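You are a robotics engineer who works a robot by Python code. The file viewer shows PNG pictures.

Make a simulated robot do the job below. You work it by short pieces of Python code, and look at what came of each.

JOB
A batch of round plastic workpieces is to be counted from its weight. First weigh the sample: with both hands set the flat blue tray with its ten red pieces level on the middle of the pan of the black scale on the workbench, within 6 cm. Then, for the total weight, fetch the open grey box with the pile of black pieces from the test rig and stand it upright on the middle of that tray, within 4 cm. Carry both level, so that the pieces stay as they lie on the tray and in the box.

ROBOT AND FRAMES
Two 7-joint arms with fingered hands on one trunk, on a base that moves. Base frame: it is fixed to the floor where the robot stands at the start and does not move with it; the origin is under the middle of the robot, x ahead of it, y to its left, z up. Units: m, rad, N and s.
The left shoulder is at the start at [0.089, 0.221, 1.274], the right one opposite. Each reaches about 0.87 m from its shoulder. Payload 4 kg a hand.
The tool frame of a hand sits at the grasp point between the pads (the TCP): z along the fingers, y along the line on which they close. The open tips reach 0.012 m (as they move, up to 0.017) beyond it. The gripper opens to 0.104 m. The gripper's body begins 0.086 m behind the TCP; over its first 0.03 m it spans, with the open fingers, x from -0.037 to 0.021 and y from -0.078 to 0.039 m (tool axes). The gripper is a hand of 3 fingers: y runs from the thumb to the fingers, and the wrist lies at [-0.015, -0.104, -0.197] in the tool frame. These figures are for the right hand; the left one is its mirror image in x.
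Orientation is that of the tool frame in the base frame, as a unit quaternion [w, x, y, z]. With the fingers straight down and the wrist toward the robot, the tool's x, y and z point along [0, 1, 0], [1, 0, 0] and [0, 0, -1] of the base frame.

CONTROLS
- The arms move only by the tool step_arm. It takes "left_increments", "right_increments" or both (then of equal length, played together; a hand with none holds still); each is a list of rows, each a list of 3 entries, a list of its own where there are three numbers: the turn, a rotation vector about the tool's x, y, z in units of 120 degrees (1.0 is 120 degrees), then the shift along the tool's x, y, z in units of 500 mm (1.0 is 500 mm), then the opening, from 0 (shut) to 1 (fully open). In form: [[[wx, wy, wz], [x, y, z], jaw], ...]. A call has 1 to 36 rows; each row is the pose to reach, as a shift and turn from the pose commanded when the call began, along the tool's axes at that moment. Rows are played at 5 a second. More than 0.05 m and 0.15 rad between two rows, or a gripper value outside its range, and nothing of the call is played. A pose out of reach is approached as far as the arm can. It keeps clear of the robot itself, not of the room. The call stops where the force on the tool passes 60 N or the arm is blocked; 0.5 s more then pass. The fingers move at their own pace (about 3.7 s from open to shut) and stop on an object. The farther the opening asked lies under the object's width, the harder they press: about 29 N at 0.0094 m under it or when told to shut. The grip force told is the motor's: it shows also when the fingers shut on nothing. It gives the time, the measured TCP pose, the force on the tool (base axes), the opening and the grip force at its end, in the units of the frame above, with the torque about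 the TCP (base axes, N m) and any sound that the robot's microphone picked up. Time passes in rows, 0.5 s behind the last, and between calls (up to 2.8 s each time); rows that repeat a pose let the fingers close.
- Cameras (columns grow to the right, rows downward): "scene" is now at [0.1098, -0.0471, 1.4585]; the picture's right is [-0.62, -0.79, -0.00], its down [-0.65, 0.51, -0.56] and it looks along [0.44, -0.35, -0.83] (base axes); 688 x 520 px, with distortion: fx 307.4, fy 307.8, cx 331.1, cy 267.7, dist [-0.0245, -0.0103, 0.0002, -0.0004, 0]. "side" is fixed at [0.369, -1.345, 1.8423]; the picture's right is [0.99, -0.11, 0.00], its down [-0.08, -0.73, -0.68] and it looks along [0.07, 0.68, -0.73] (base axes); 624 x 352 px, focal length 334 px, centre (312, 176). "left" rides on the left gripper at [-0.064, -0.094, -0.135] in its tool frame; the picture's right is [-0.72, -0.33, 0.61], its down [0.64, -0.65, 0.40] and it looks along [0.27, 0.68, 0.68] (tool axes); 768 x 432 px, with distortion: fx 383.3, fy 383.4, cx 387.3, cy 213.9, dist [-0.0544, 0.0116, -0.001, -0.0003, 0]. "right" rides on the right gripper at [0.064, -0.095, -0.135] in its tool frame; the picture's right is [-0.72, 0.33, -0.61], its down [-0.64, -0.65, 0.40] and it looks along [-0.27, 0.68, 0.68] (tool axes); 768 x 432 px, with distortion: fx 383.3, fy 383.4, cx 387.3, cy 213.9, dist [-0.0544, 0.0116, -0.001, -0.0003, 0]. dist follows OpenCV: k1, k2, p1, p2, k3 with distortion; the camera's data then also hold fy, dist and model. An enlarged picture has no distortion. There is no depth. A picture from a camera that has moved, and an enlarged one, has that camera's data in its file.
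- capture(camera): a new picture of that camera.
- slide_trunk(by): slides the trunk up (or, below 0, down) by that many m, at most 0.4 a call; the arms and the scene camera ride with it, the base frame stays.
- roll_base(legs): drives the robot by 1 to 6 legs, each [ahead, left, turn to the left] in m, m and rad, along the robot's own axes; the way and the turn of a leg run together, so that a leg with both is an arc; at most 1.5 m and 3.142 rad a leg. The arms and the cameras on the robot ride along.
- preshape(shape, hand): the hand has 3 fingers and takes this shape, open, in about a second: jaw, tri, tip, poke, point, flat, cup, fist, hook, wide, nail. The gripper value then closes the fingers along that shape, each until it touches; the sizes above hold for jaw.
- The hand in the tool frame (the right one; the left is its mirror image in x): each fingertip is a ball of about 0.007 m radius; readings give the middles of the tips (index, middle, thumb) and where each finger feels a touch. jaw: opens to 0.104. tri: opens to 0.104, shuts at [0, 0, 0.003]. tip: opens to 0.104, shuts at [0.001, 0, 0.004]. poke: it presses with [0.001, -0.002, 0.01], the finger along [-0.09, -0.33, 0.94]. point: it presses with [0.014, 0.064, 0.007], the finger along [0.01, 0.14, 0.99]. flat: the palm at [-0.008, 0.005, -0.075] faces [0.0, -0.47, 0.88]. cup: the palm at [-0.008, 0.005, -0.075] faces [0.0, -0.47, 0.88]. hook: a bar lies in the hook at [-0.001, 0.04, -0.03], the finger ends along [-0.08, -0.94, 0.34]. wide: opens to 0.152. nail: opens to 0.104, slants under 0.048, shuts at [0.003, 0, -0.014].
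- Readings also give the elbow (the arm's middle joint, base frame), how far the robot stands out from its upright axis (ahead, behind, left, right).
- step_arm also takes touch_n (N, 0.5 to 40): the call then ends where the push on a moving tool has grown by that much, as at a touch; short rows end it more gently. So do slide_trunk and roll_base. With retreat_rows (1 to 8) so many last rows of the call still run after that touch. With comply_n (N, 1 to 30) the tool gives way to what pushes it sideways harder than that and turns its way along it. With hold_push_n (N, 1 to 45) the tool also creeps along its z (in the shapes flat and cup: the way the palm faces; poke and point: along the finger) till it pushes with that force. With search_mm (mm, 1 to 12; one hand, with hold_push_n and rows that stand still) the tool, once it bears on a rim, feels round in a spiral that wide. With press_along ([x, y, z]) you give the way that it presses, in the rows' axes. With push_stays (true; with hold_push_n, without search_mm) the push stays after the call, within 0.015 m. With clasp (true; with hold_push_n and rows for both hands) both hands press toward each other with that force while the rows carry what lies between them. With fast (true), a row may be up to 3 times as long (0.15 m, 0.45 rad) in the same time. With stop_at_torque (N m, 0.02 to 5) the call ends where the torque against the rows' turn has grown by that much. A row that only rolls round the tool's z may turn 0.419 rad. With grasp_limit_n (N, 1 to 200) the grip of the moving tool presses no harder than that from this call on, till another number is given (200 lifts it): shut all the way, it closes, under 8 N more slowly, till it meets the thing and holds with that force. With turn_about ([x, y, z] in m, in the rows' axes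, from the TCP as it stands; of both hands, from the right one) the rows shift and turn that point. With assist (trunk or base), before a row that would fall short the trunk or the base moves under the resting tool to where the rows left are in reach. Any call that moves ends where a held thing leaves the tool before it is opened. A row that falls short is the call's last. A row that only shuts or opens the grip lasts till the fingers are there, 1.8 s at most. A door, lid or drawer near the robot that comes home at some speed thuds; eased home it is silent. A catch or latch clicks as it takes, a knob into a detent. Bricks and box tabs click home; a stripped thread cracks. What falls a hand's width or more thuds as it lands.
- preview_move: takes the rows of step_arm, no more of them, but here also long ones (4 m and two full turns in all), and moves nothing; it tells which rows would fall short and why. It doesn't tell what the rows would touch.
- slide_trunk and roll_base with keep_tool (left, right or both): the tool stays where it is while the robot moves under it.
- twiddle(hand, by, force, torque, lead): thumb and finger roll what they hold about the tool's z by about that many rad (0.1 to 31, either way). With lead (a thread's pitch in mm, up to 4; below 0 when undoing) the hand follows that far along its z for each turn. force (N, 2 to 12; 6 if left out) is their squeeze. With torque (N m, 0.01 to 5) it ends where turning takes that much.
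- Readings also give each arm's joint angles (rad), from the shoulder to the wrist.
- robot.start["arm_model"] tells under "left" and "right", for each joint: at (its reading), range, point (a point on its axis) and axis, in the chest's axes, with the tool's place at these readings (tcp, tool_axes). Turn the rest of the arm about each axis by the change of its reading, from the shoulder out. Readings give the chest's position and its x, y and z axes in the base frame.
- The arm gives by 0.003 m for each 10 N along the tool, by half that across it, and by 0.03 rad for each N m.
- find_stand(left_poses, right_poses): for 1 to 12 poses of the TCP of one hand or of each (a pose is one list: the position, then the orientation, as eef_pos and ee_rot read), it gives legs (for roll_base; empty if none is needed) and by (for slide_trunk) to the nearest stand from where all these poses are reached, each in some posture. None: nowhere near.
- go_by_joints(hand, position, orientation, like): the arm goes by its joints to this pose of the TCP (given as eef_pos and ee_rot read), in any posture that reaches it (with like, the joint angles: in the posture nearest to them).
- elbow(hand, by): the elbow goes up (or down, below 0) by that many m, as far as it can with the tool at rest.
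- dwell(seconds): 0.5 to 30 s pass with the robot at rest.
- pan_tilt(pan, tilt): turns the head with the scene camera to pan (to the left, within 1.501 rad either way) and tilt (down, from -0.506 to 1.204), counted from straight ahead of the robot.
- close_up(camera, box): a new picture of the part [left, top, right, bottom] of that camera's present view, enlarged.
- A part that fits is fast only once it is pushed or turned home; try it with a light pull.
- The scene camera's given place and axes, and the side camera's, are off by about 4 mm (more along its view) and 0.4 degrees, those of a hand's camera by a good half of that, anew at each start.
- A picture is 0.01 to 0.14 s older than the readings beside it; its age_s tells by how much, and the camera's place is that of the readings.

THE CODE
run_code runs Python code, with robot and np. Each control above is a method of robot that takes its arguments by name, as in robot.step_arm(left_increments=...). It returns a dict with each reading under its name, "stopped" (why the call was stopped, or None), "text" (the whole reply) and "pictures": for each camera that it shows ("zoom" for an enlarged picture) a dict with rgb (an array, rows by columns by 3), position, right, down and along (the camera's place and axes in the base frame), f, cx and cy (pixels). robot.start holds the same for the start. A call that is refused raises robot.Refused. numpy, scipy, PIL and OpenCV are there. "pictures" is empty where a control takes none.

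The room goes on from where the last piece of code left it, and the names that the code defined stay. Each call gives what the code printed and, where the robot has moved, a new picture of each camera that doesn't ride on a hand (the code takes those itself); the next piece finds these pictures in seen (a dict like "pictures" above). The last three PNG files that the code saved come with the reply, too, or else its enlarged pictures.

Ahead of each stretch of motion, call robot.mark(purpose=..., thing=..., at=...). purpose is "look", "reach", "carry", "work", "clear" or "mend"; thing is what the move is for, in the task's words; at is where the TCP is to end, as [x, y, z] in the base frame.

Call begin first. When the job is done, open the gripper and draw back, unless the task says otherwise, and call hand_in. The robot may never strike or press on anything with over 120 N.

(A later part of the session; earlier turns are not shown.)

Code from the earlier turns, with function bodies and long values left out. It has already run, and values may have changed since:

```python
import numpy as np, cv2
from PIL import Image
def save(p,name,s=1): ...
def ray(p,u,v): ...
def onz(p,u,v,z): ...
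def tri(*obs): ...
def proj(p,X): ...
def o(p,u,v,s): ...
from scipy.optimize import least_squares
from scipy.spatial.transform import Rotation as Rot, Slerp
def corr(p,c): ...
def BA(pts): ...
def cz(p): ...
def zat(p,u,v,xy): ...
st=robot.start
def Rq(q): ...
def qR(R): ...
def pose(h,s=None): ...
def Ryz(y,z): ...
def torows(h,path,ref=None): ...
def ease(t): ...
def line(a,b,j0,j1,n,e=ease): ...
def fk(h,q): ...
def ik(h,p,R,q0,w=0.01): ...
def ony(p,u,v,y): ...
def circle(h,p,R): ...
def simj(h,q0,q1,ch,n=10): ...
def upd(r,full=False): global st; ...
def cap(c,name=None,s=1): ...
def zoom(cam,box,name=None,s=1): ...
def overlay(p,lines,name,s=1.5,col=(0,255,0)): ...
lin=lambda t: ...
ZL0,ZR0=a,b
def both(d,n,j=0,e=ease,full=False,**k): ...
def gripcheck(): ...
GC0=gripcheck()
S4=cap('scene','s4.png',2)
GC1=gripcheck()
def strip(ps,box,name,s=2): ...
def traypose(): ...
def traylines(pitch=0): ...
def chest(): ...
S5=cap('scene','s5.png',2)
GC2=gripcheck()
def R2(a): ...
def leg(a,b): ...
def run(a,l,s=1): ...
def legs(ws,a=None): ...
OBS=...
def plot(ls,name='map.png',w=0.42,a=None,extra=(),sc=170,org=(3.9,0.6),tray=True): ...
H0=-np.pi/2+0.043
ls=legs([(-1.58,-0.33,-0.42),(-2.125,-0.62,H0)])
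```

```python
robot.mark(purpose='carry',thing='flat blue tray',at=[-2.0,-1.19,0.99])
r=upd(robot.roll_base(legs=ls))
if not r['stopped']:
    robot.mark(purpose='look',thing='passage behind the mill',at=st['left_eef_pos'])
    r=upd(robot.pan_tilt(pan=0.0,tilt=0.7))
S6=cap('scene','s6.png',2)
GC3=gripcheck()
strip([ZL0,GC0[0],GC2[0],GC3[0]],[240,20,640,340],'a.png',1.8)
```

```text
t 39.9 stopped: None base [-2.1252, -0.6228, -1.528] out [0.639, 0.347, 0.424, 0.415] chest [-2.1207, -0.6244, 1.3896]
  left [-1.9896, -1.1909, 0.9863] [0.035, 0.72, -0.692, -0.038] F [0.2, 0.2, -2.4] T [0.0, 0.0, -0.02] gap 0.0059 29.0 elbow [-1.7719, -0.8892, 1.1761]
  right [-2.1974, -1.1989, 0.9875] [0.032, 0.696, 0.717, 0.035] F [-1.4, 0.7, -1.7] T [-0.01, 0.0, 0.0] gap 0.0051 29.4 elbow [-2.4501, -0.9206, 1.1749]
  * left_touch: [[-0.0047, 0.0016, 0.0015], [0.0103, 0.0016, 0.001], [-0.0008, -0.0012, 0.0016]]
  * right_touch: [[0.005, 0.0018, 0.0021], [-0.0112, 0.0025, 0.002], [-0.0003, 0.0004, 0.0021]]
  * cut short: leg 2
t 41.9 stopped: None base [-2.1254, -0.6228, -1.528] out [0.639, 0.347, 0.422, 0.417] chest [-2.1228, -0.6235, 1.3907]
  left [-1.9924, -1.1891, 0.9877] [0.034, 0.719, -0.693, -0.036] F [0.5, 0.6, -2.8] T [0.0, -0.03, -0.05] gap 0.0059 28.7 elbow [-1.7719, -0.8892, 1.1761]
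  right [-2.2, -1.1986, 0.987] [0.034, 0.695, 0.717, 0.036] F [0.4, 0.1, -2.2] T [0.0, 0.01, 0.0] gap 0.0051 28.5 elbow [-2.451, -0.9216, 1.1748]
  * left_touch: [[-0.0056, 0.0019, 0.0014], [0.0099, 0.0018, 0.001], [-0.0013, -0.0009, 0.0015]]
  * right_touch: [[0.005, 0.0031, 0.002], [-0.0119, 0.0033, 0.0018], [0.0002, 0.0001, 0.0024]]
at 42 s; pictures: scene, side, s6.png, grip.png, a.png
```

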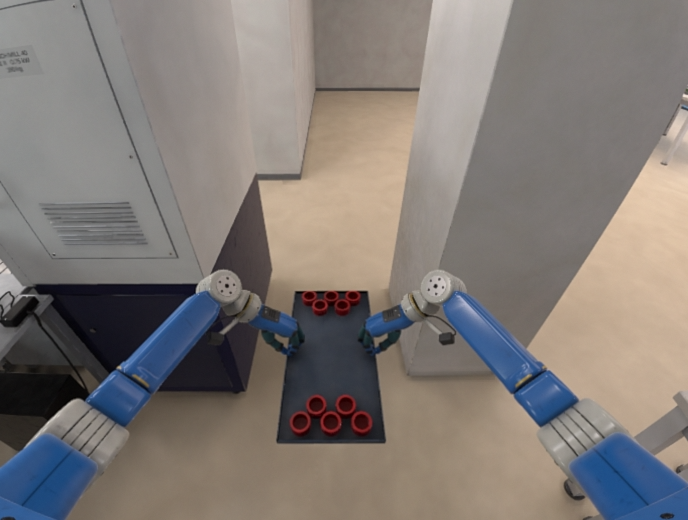

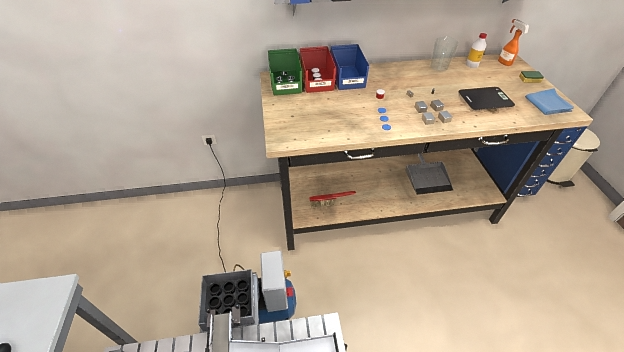

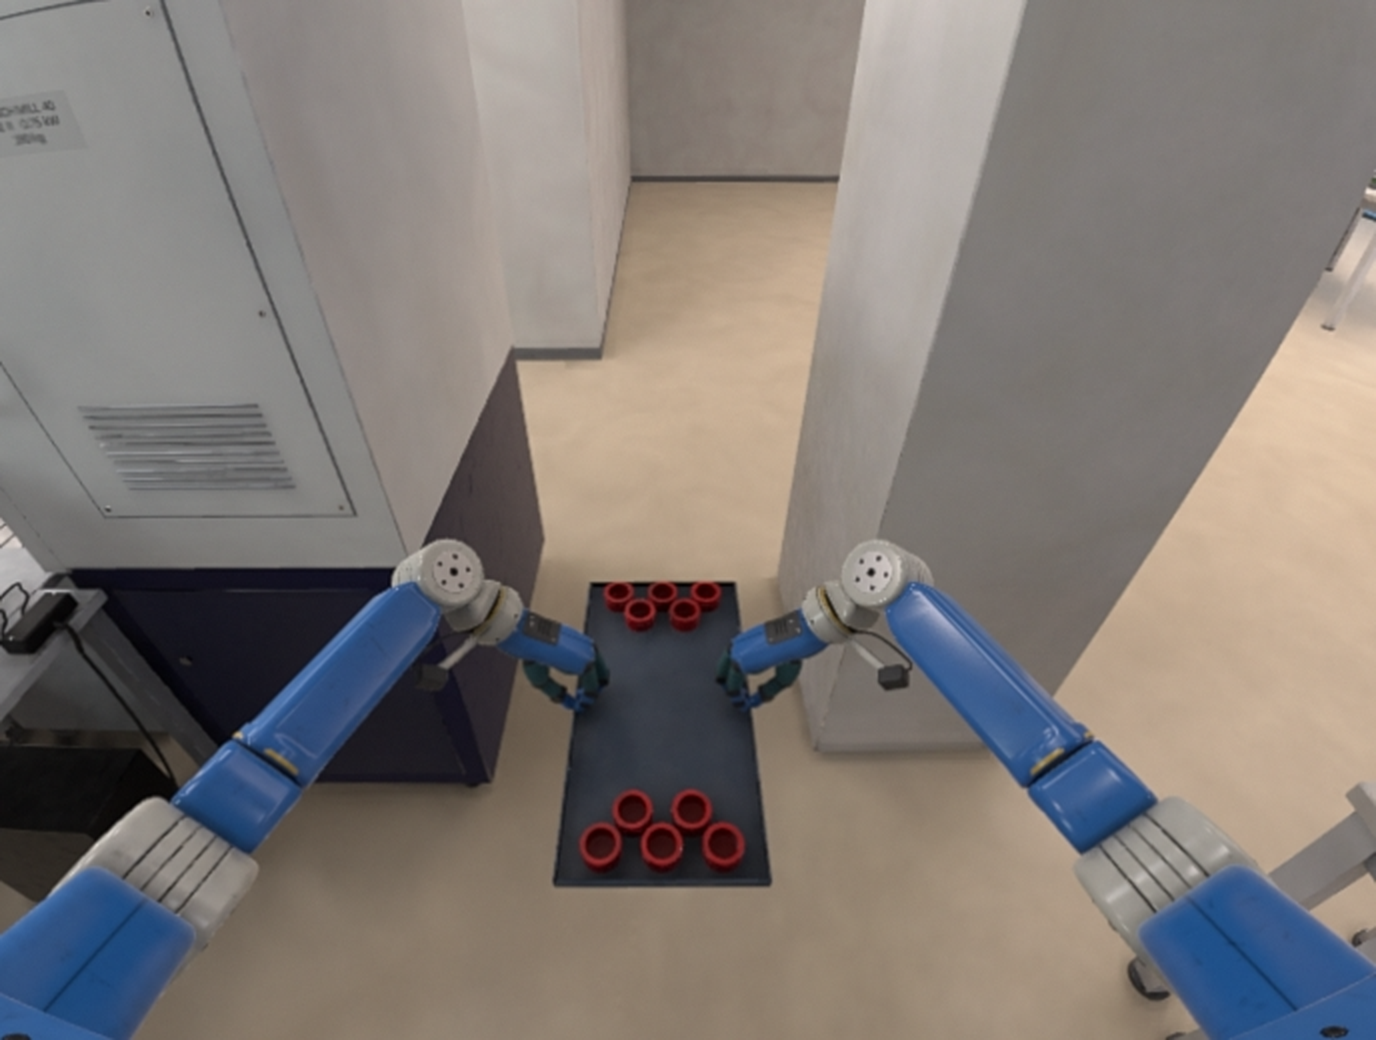

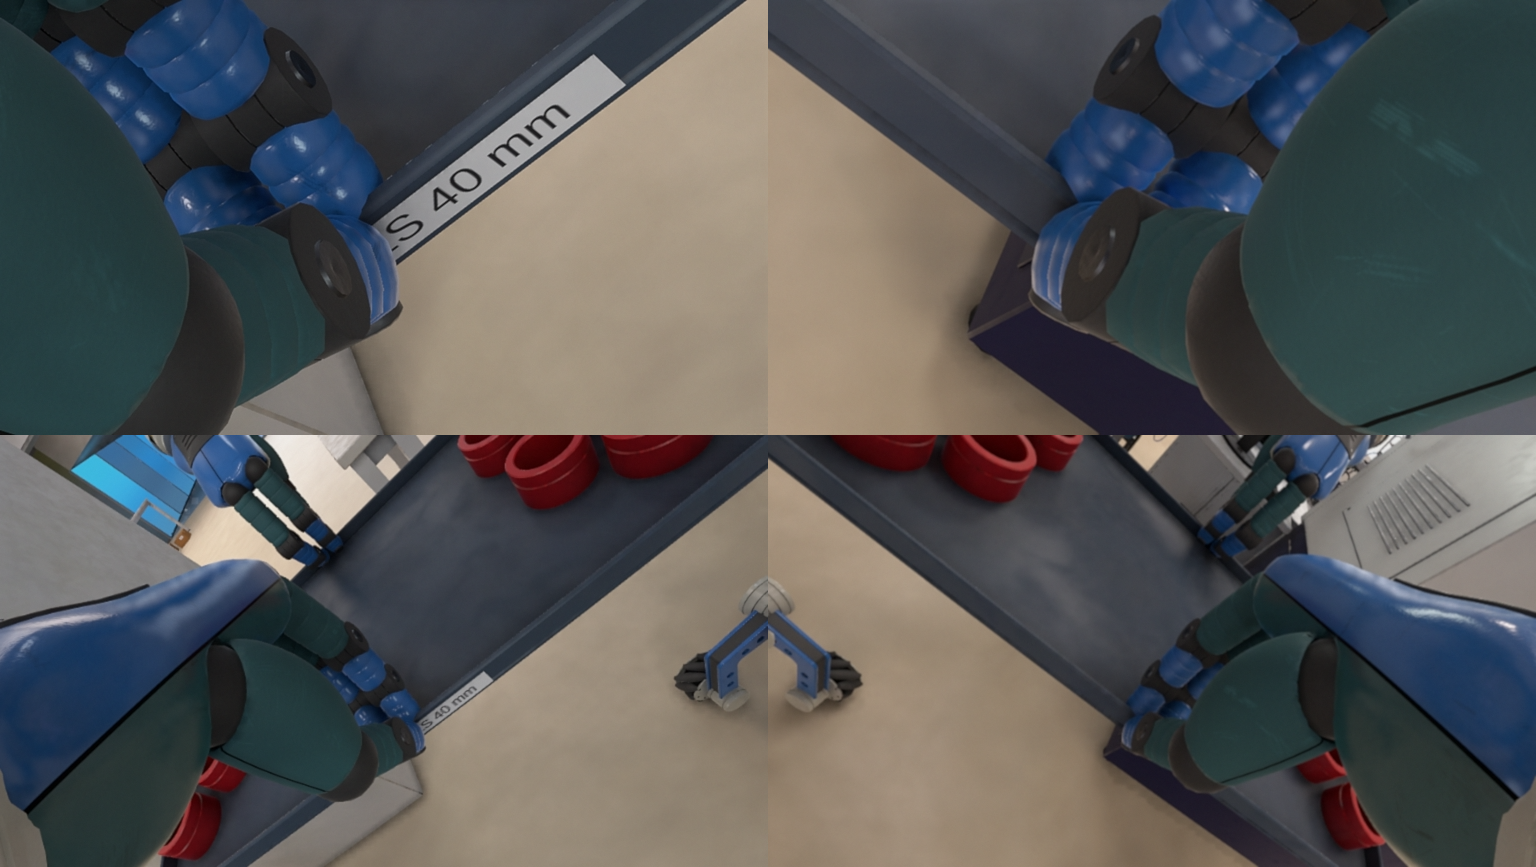

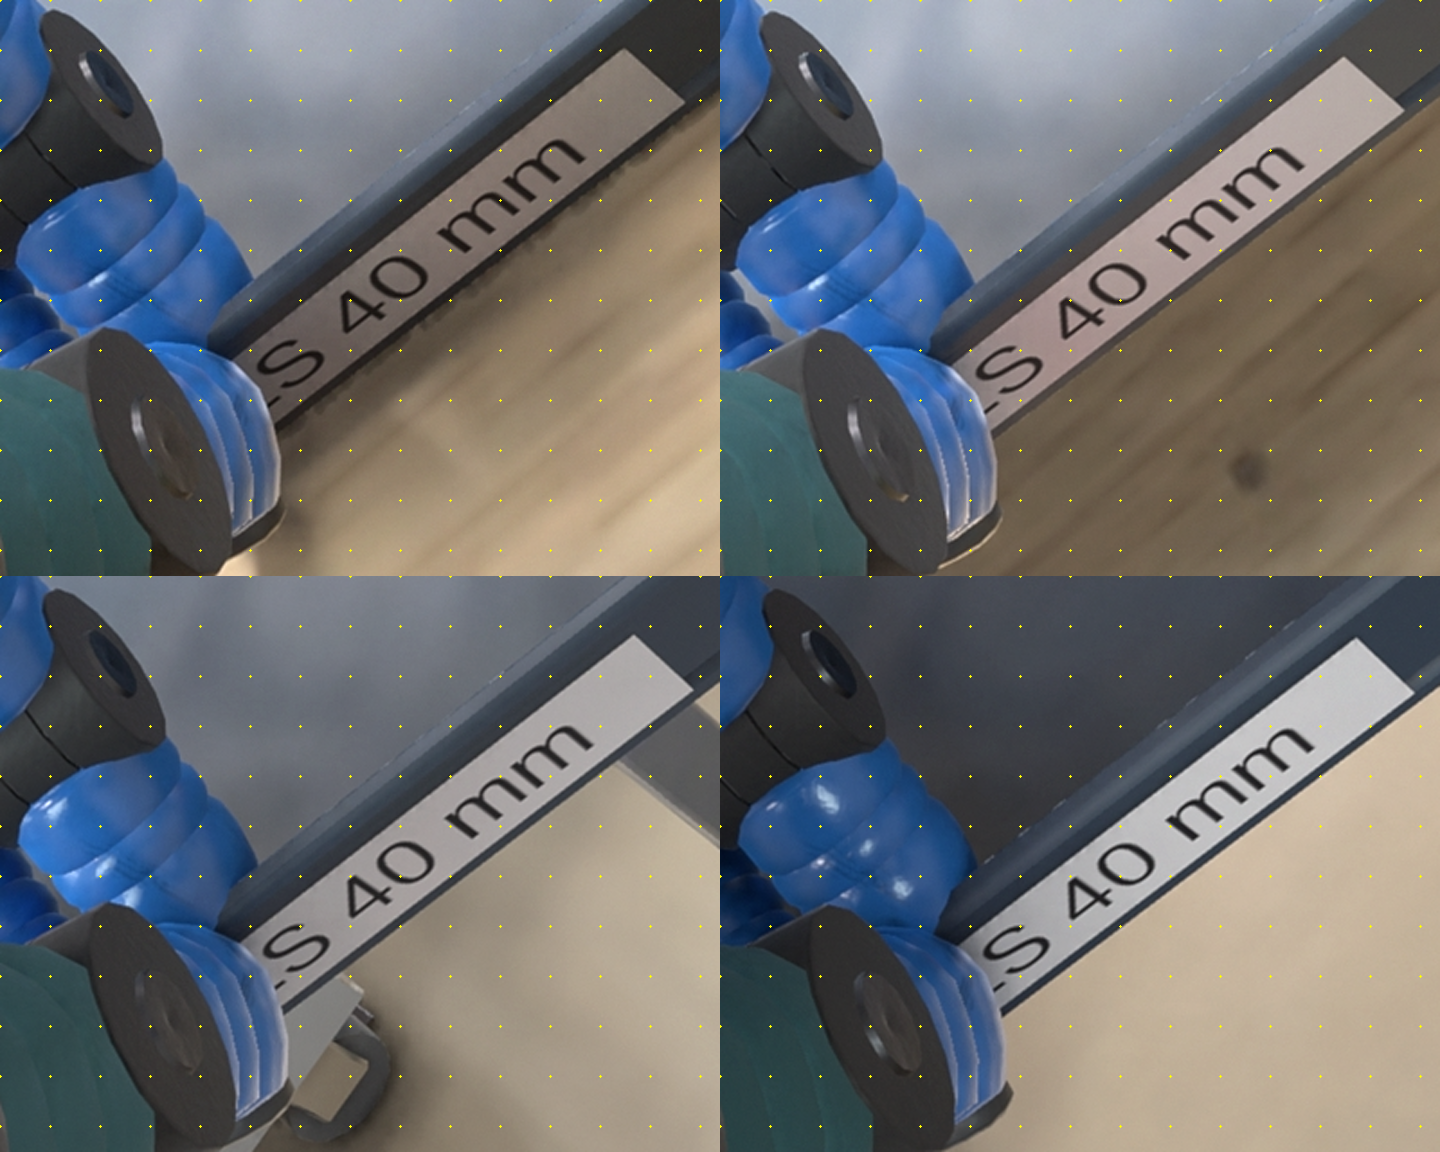

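```python
q=cz(S6); b=np.array(st['robot x, y, heading'])
def rel(X): return np.r_[R2(-b[2])@(np.array(X)[:2]-b[:2]),X[2]]
for n,(u,v,z) in dict(mill_near=(493,782,0.02),mill_far=(544,540,0.02),mill_far_up=(514,347,0.845),pillar_near=(815,751,0),pillar_far=(778,575,0),wall=(601,359,0)).items():
    X=onz(*o(q,u,v,2),z); print(n,X,rel(X))
X=ony(*o(q,410,562,2),-1.56);print(X,rel(X))
X=ony(*o(q,222,2,2),-1.56);print(X,rel(X))
X=ony(*o(q,1024,2,2),-1.65);print(X,rel(X))
X=ony(*o(q,880,530,2),-1.65);print(X,rel(X))
print('panel corner',tri(o(q,356,515,2),o(cz(S4),828,539,2)))
```

```text
mill_near [-1.608  -1.5933  0.02  ] [0.9917 0.4754 0.02  ]
mill_far [-1.555  -2.6151  0.02  ] [2.0148 0.4846 0.02  ]
mill_far_up [-1.5775 -2.5635  0.845 ] [1.9623 0.4643 0.845 ]
pillar_near [-2.5075 -1.7344  0.    ] [ 1.0942 -0.4293  0.    ]
pillar_far [-2.4741 -2.4677  0.    ] [ 1.8283 -0.4273  0.    ]
wall [-1.5716 -4.3793  0.    ] [3.7768 0.3925 0.    ]
[-1.6221 -1.56    0.8665] [0.9579 0.4627 0.8665]
[-1.6254 -1.56    1.6498] [0.9577 0.4594 1.6498]
[-2.4764 -1.65    1.6439] [ 1.0112 -0.3946  1.6439]
[-2.4756 -1.65    0.8929] [ 1.0113 -0.3938  0.8929]
panel corner (array([-1.5717, -1.5379,  0.9863]), [0.003, 0.003])
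at 42 s; pictures: none, as the robot has not moved
```

```python
robot.mark(purpose='carry',thing='flat blue tray',at=st['left_eef_pos'])
r=upd(robot.elbow(hand='left',by=-0.035))
print([l for l in r['text'].splitlines()][-3:])
ok=lambda: all(st[h+'_finger_gap']>0.004 and np.linalg.norm(st[h+'_ft_force'])<9 for h in ('left','right'))
if not r['stopped'] and ok():
    r=upd(robot.elbow(hand='right',by=-0.035))
GC4=gripcheck()
strip([ZL0,GC0[0],GC3[0],GC4[0]],[240,20,640,340],'a.png',1.8)
strip([ZR0,GC0[1],GC3[1],GC4[1]],[100,20,500,340],'b.png',1.8)
```

```text
t 42.8 stopped: None base [-2.1254, -0.6228, -1.528] out [0.638, 0.347, 0.357, 0.418] chest [-2.125, -0.6234, 1.3897]
  left [-1.9928, -1.1889, 0.9877] [0.034, 0.719, -0.693, -0.038] F [0.2, -0.2, -2.5] T [0.0, 0.04, -0.02] gap 0.0059 28.7 elbow [-1.8217, -0.8796, 1.1407]
  right [-2.2005, -1.1986, 0.9869] [0.034, 0.695, 0.717, 0.036] F [0.2, -0.2, -2.8] T [0.02, -0.02, 0.03] gap 0.0051 29.0 elbow [-2.451, -0.9216, 1.1748]
  * left_touch: [[-0.0056, 0.0018, 0.0014], [0.0099, 0.0019, 0.0011], [-0.0011, -0.0007, 0.0013]]
  * right_touch: [[0.0048, 0.0033, 0.0025], [-0.0113, 0.0034, 0.0021], [0.0006, 0.0001, 0.0022]]
['chest position: [-2.125, -0.6234, 1.3897]', 'chest axes: [[0.0406, -0.9992, -0.0035], [0.9992, 0.0406, 0.0005], [-0.0003, -0.0035, 1.0]]', 'head pan, tilt: [0.0, 0.698]']
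t 43.8 stopped: None base [-2.1254, -0.6228, -1.528] out [0.637, 0.347, 0.358, 0.354] chest [-2.1233, -0.6236, 1.3892]
  left [-1.992, -1.189, 0.9875] [0.034, 0.719, -0.693, -0.036] F [-0.2, 0.1, -2.2] T [0.01, -0.05, -0.07] gap 0.0059 29.5 elbow [-1.8213, -0.8818, 1.1449]
  right [-2.1997, -1.1982, 0.9868] [0.034, 0.695, 0.717, 0.036] F [0.1, -1.0, -1.8] T [0.0, 0.03, 0.0] gap 0.0051 28.7 elbow [-2.401, -0.9023, 1.1441]
  * left_touch: [[-0.0051, 0.0017, 0.0022], [0.0106, 0.002, 0.0021], [-0.0003, -0.0009, 0.0008]]
  * right_touch: [[0.004, 0.0027, 0.0021], [-0.0108, 0.0029, 0.0016], [-0.0002, -0.0001, 0.0014]]
at 44 s; pictures: scene, side, grip.png, a.png, b.png
```

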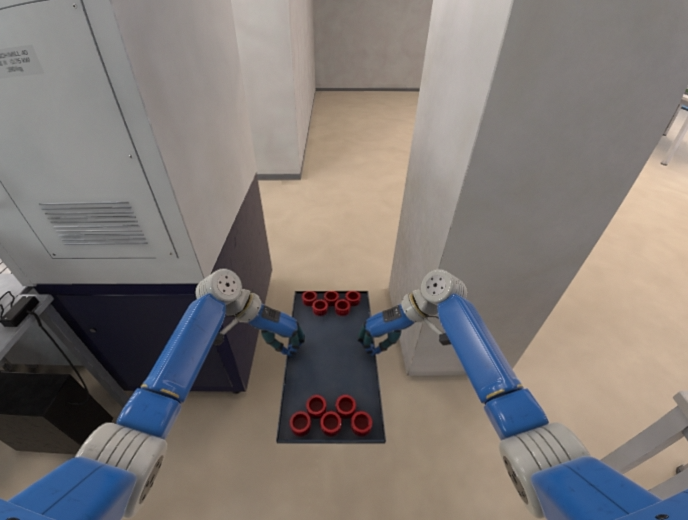

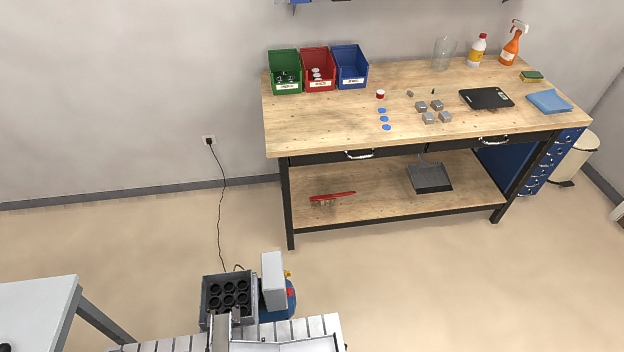

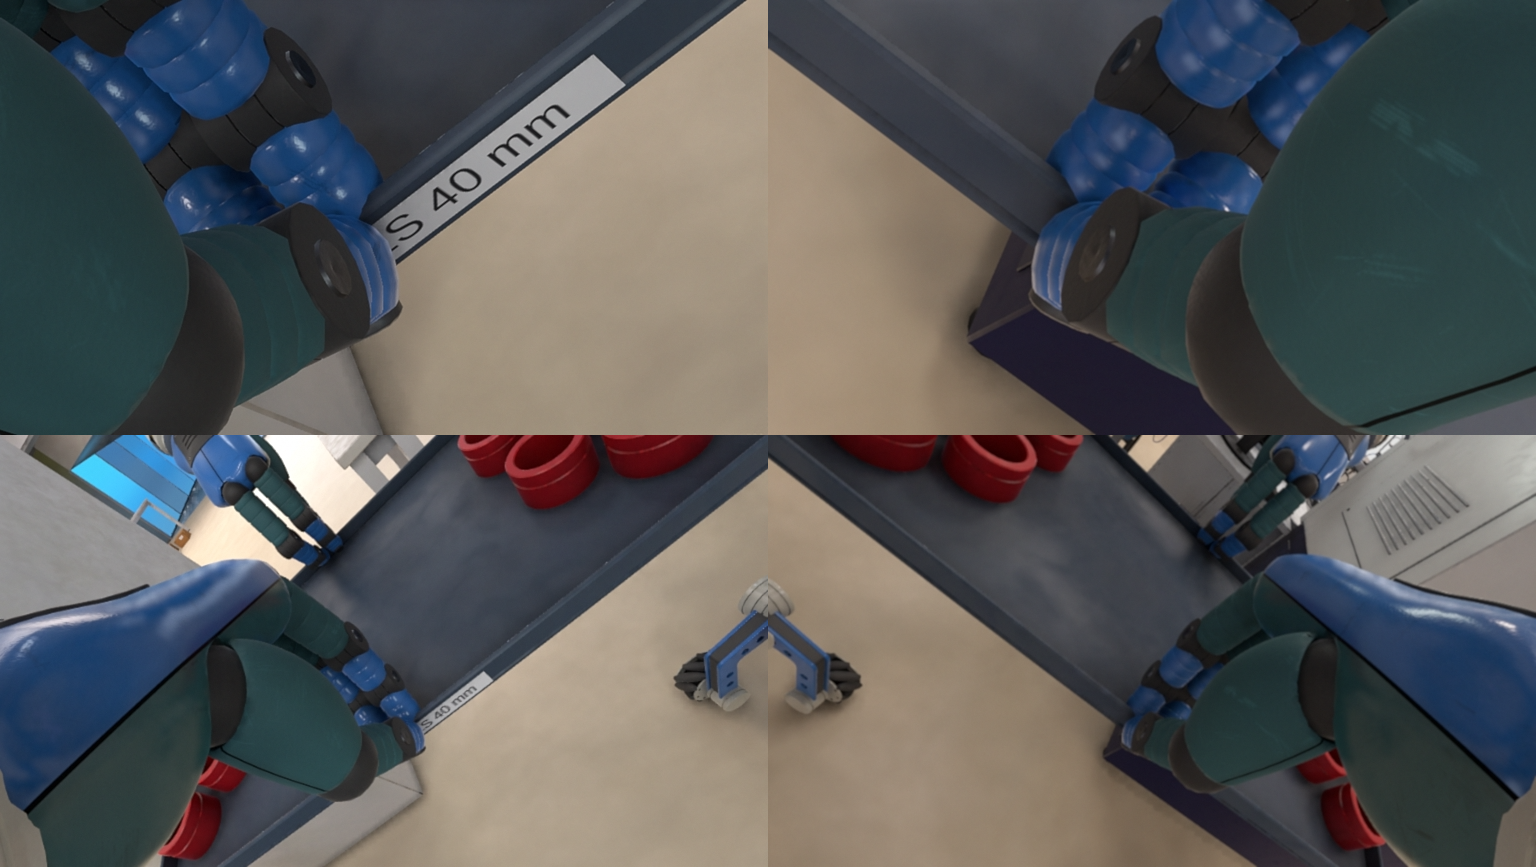

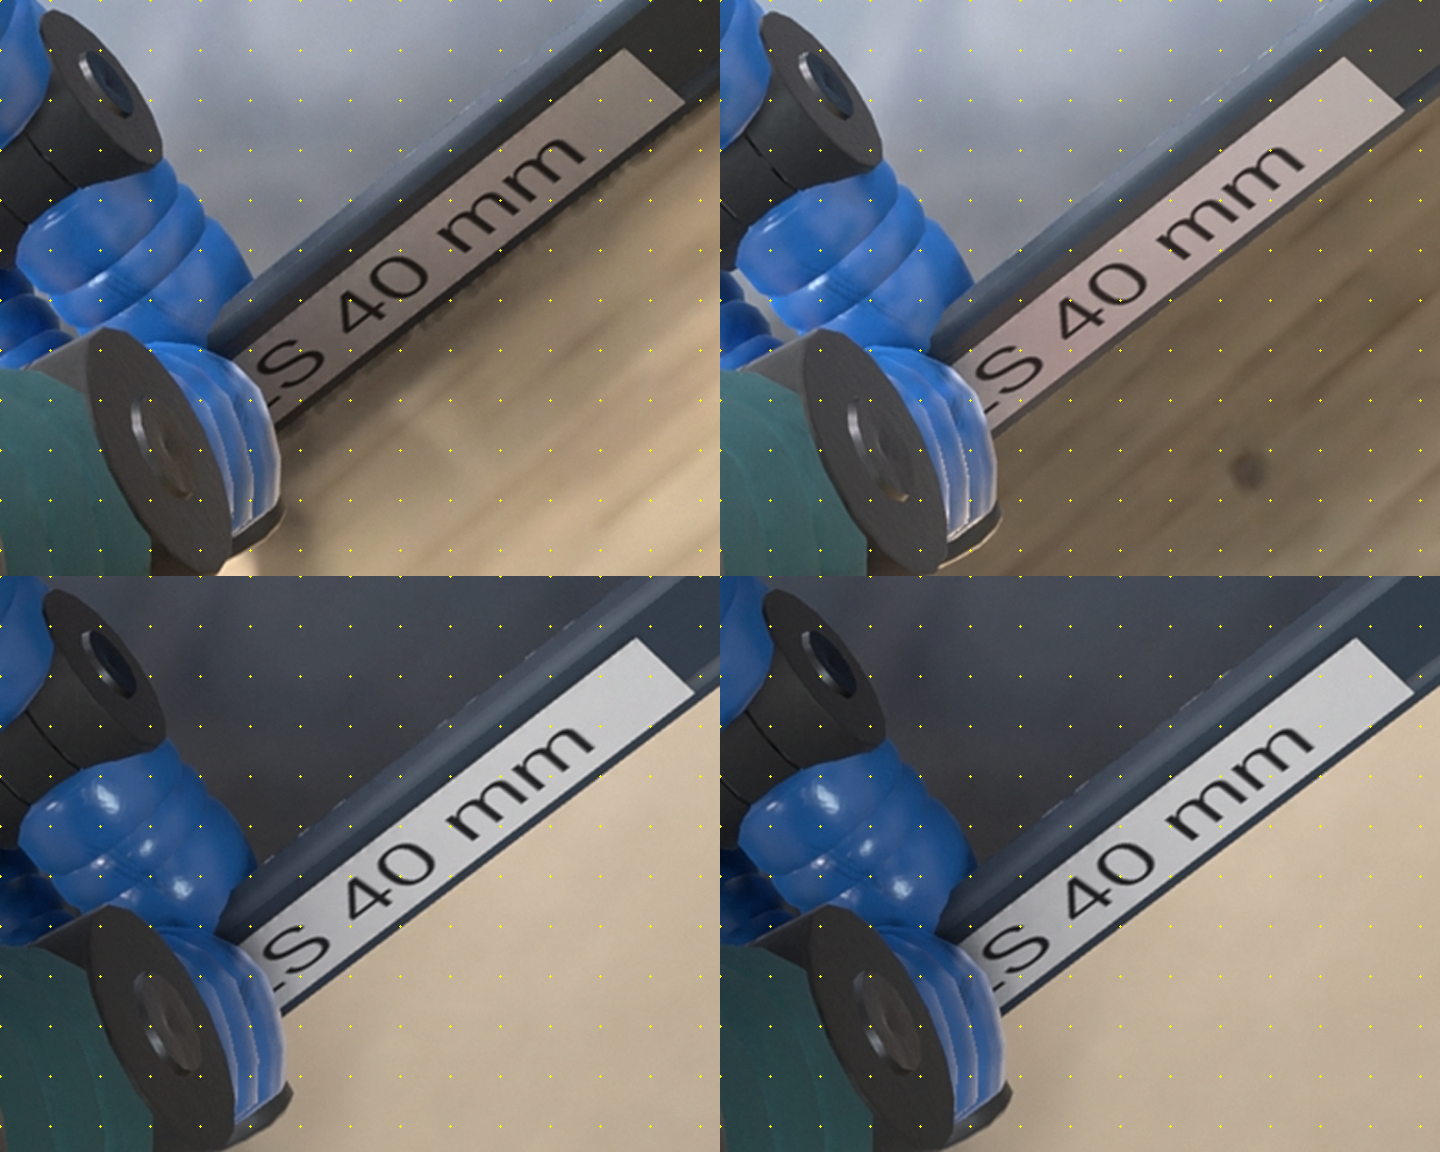

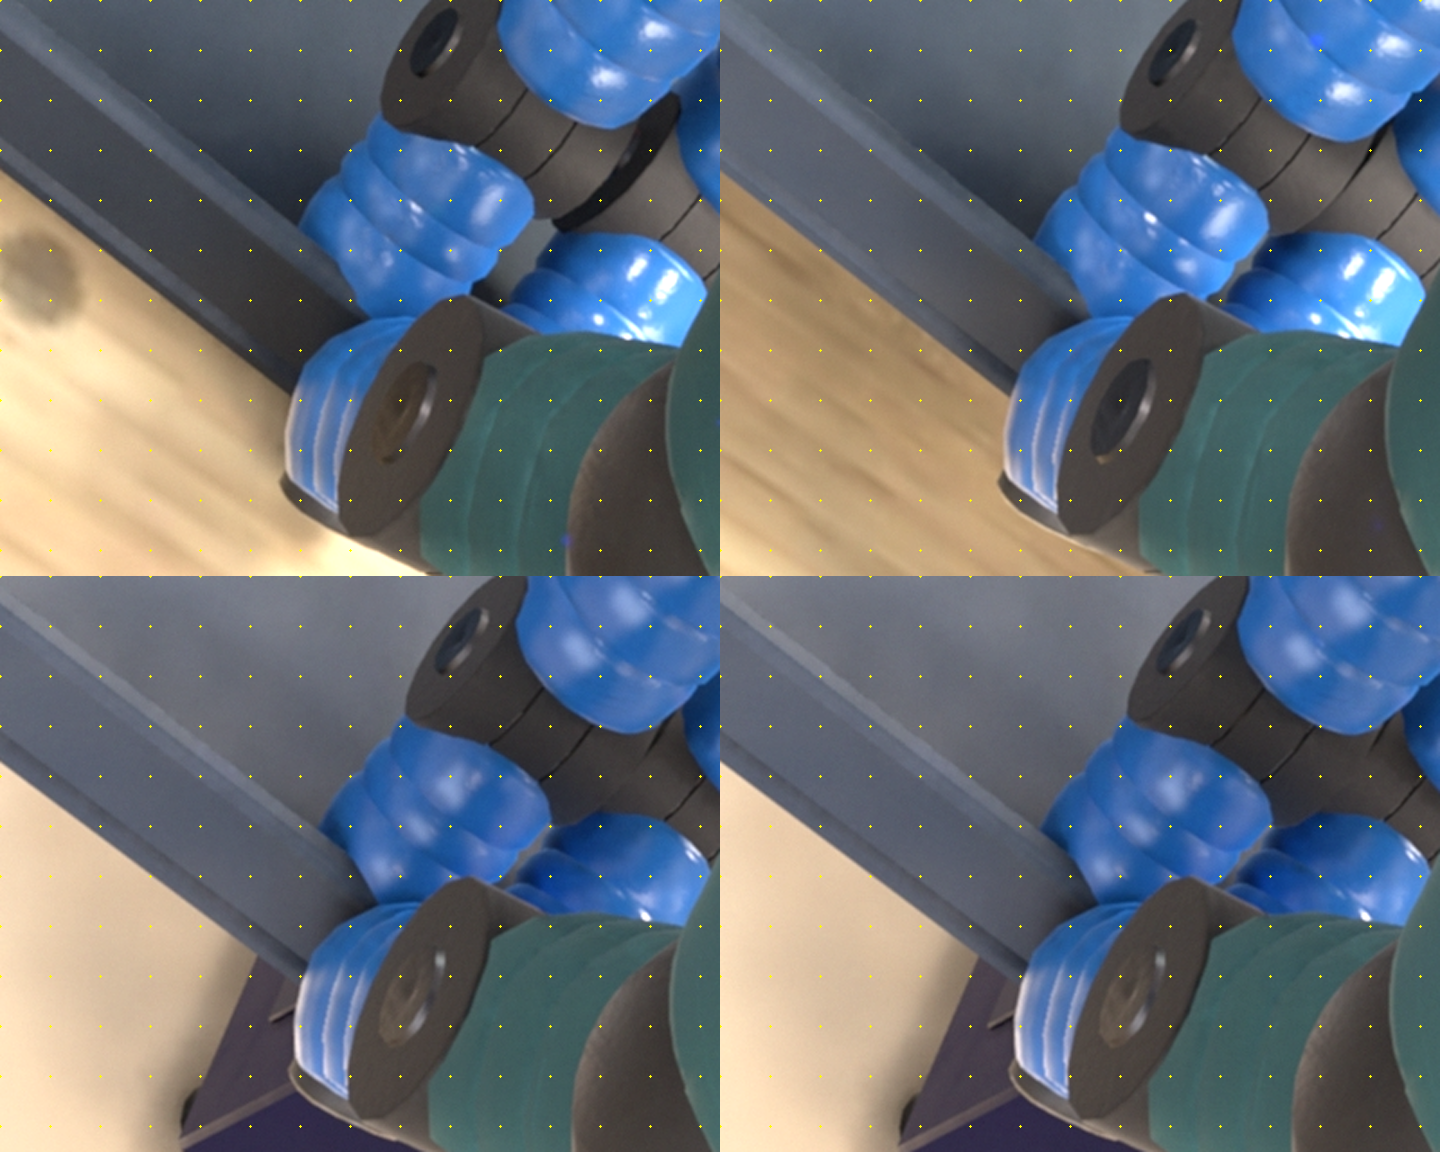

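```python
robot.mark(purpose='carry',thing='flat blue tray',at=[-1.88,-3.39,0.99])
r=upd(robot.roll_base(legs=[[0.7,0.012,0],[1.5,0.003,0]]))
print(r['text'].splitlines()[-3:])
S7=cap('scene','s7.png',2)
GC5=gripcheck()
strip([ZL0,GC0[0],GC4[0],GC5[0]],[240,20,640,340],'a.png',1.8)
```

```text
Traceback (most recent call last):
  File "code32", line 3, in <module>
    r=upd(robot.roll_base(legs=[[0.7,0.012,0],[1.5,0.003,0]]))
          ~~~~~~~~~~~~~~~^^^^^^^^^^^^^^^^^^^^^^^^^^^^^^^^^^^^
Refused: leg 2 is longer than a leg can be; nothing moved
at 44 s; pictures: scene, side
```

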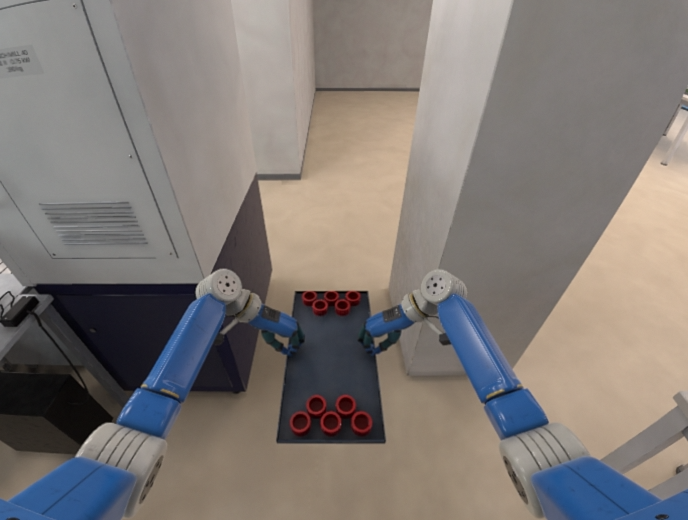

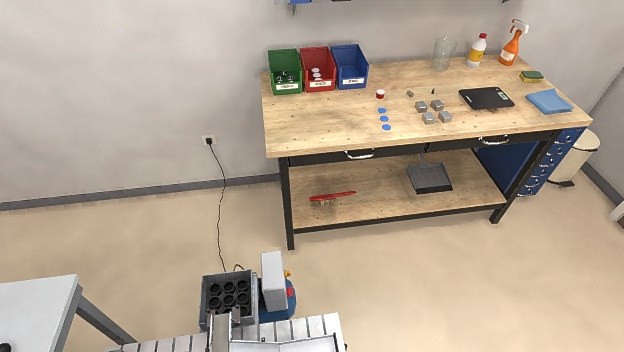

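```python
r=upd(robot.roll_base(legs=[[0.8,0.012,0],[1.4,0.003,0]]))
print(r['text'].splitlines()[-3:])
S7=cap('scene','s7.png',2)
GC5=gripcheck()
strip([ZL0,GC0[0],GC4[0],GC5[0]],[240,20,640,340],'a.png',1.8)
```

```text
t 54.4 stopped: None base [-2.0272, -2.8075, -1.544] out [0.639, 0.345, 0.358, 0.355] chest [-2.0289, -2.814, 1.3895]
  left [-1.901, -3.3776, 0.9871] [0.034, 0.716, -0.696, -0.037] F [-0.2, 0.3, -1.7] T [0.06, 0.02, -0.01] gap 0.0059 29.0 elbow [-1.7274, -3.0683, 1.1461]
  right [-2.109, -3.3863, 0.9872] [0.034, 0.699, 0.714, 0.036] F [0.5, -0.2, -1.5] T [0.04, 0.03, 0.0] gap 0.0053 28.6 elbow [-2.3053, -3.0894, 1.141]
  * left_touch: [[-0.0049, 0.0015, 0.0023], [0.0113, 0.0015, 0.0007], [-0.001, -0.0013, 0.0008]]
  * right_touch: [[0.0046, 0.0015, 0.0018], [-0.0103, 0.002, 0.0022], [0.0, -0.0009, 0.0023]]
['chest position: [-2.0289, -2.814, 1.3895]', 'chest axes: [[0.0322, -0.9995, -0.0052], [0.9995, 0.0322, 0.0], [0.0002, -0.0052, 1.0]]', 'head pan, tilt: [0.0, 0.698]']
at 54 s; pictures: scene, side, s7.png, grip.png, a.png
```

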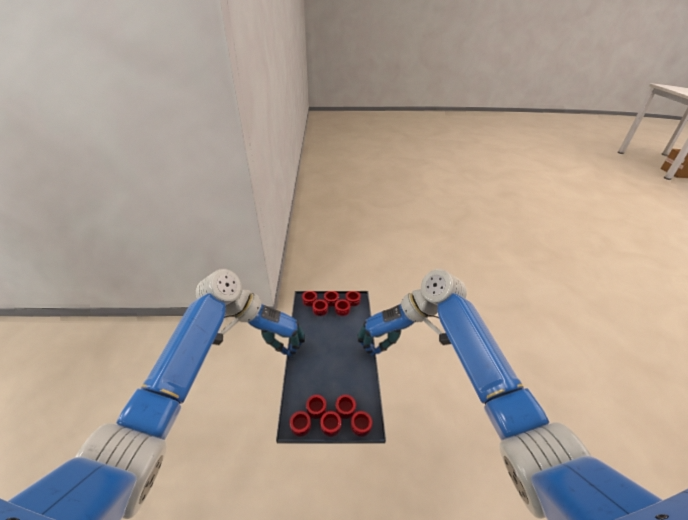

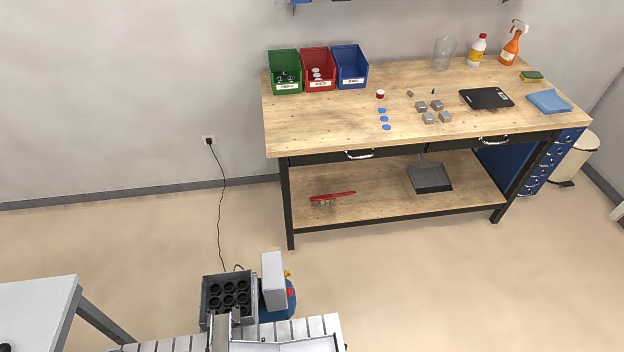

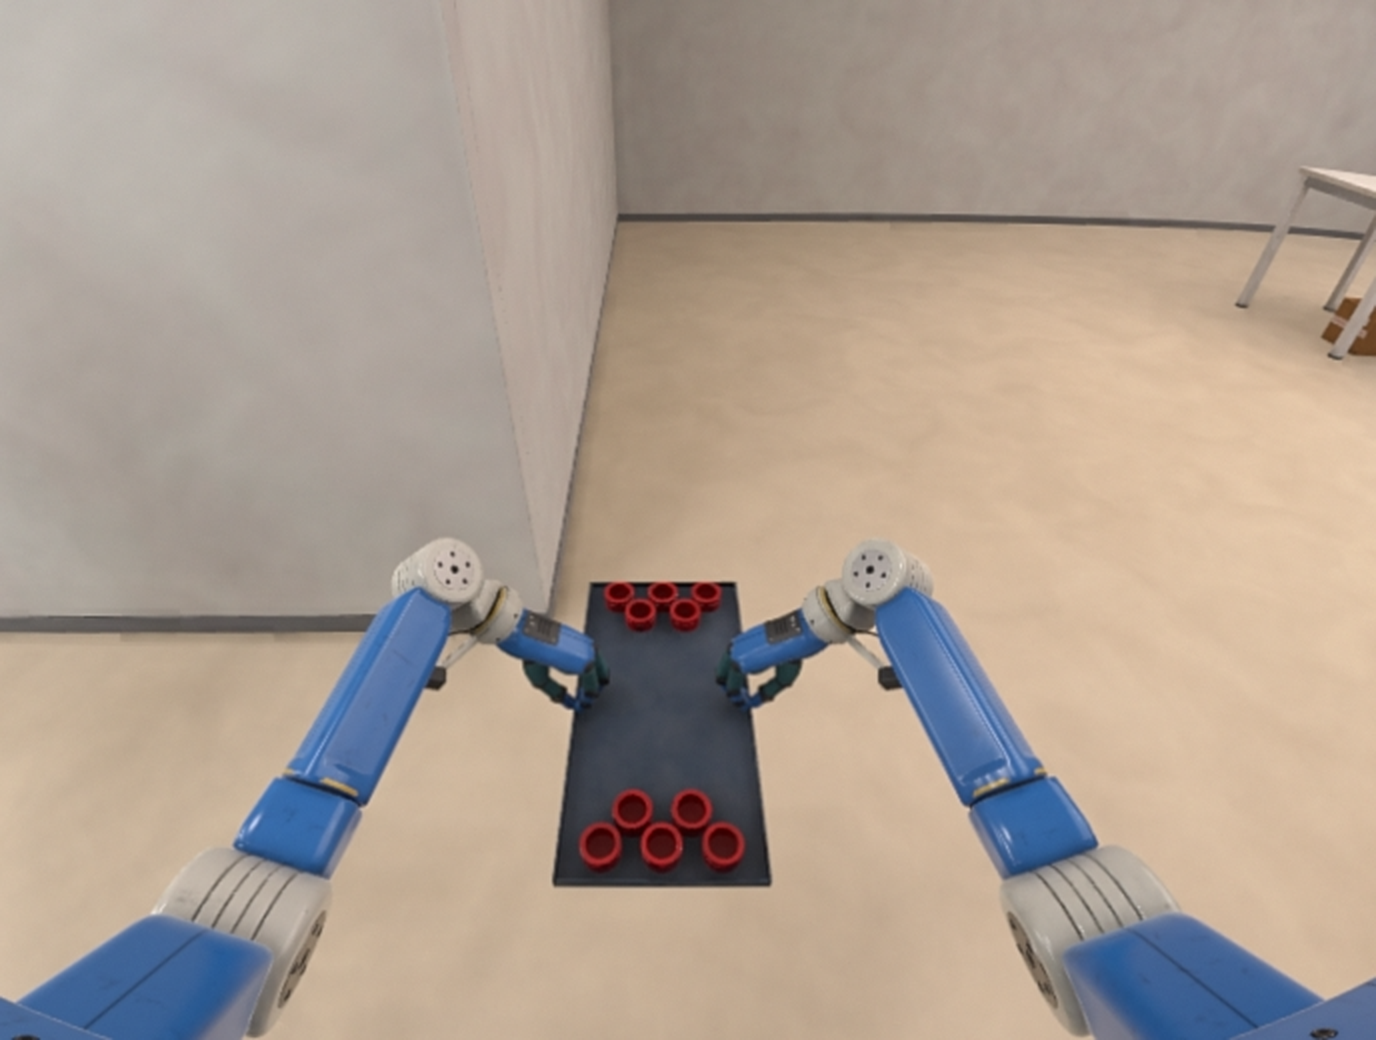

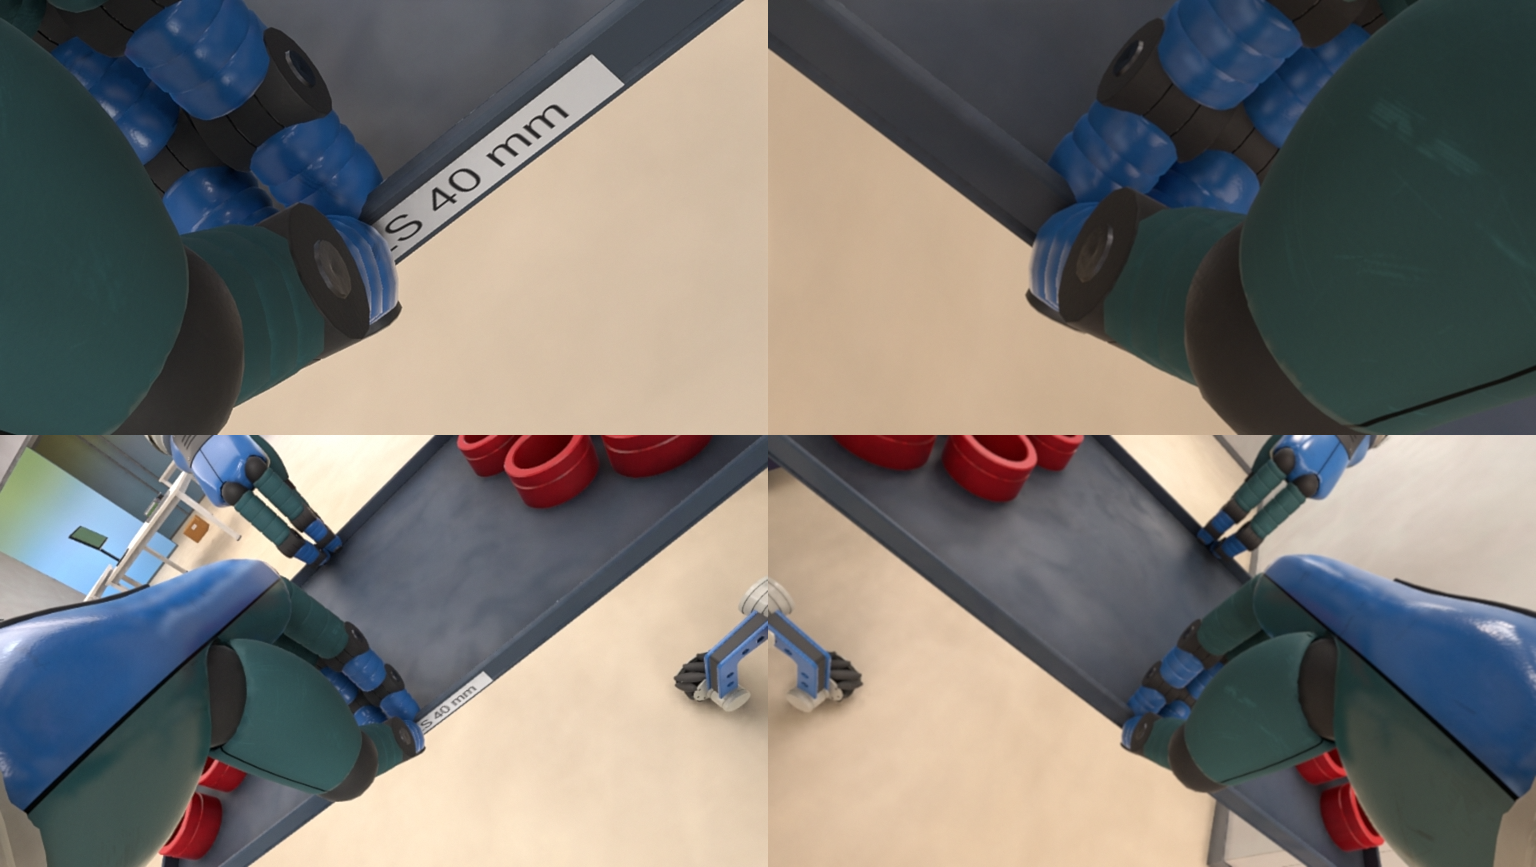

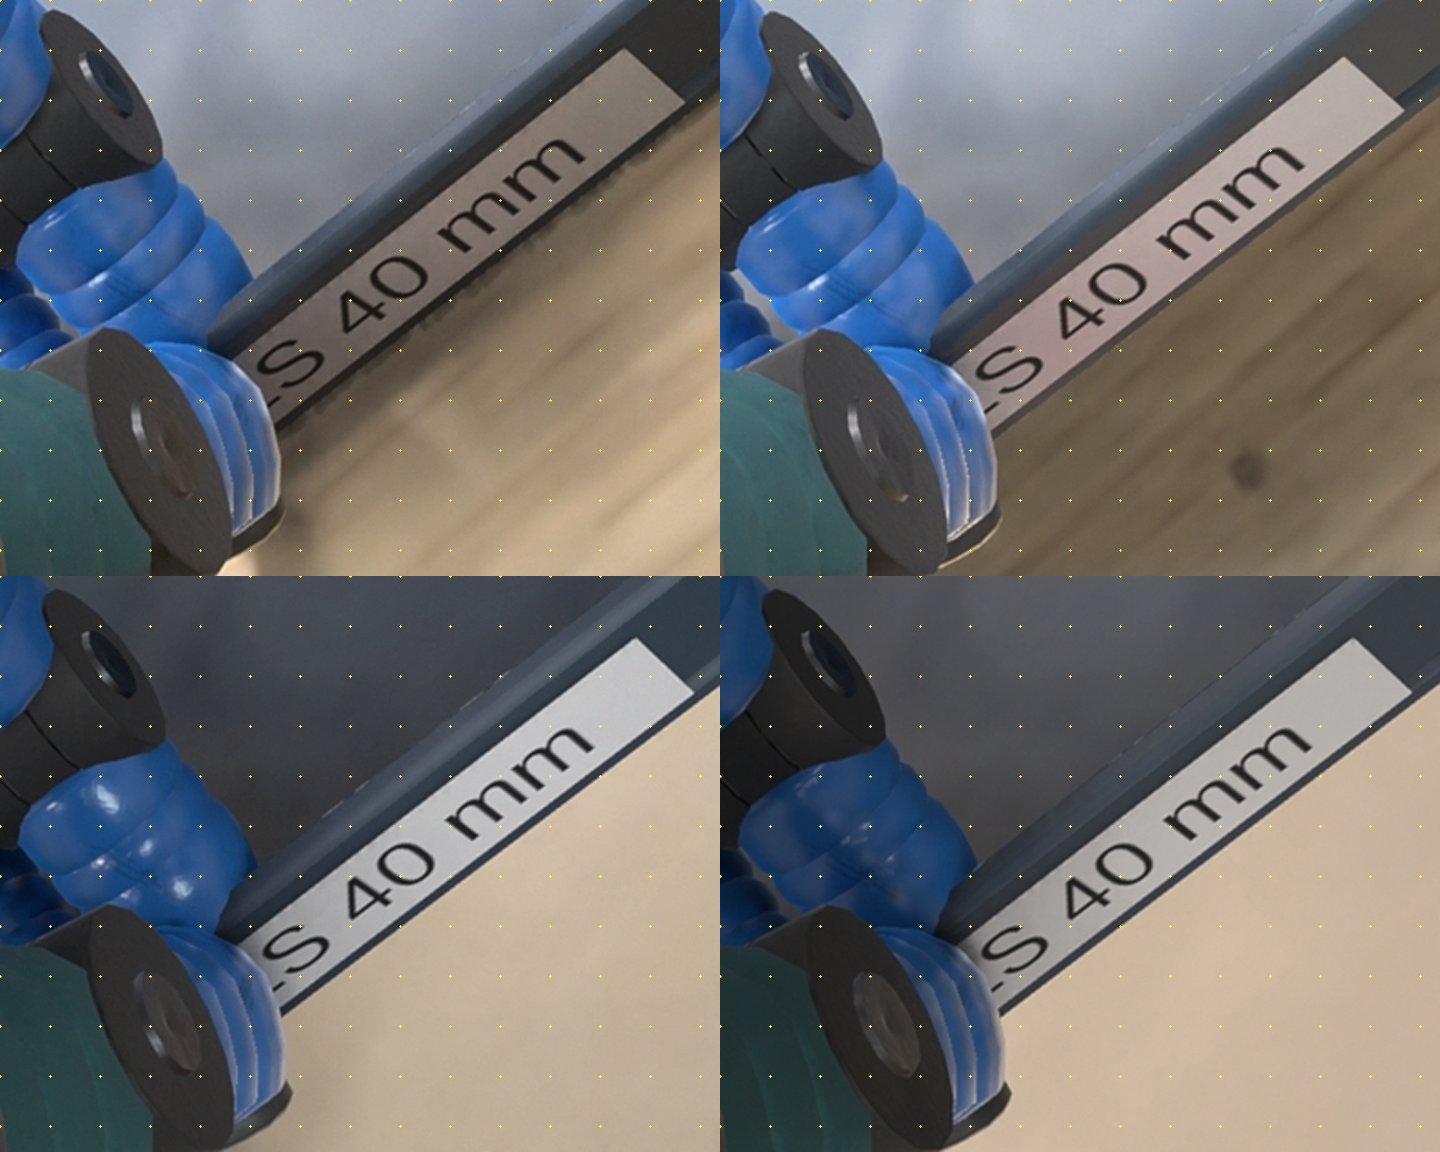

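```python
OBS[2]=[(-0.9,-1.52),(-1.63,-1.55),(-1.57,-2.62),(-0.84,-2.6)]
ls=legs([(-1.45,-3.48,-0.08)]); print(ls)
robot.mark(purpose='carry',thing='flat blue tray',at=[-0.88,-3.42,0.99])
r=upd(robot.roll_base(legs=ls))
S8=cap('scene','s8.png',2)
GC6=gripcheck()
```

```text
[[0.9694355152194347, -0.04803518848190101, 1.464]]
t 59.9 stopped: None base [-1.4557, -3.4801, -0.095] out [0.638, 0.327, 0.358, 0.355] chest [-1.4506, -3.4816, 1.3895]
  left [-0.8743, -3.4272, 0.9876] [0.049, 0.998, -0.05, -0.006] F [-1.2, -0.8, -1.4] T [0.05, 0.03, -0.03] gap 0.0059 28.6 elbow [-1.1564, -3.2199, 1.1448]
  right [-0.892, -3.6344, 0.987] [0.002, 0.052, 0.997, 0.048] F [1.0, 1.3, -2.1] T [0.01, 0.01, 0.0] gap 0.0053 29.2 elbow [-1.2149, -3.7917, 1.1428]
  * left_touch: [[-0.0053, 0.0026, 0.0016], [0.0117, 0.0018, 0.0013], [-0.0004, -0.0004, 0.0013]]
  * right_touch: [[0.0051, 0.0021, 0.0021], [-0.01, 0.0017, 0.0008], [0.0017, -0.0013, 0.0015]]
  * cut short: leg 1
at 60 s; pictures: scene, side, s8.png, grip.png
```

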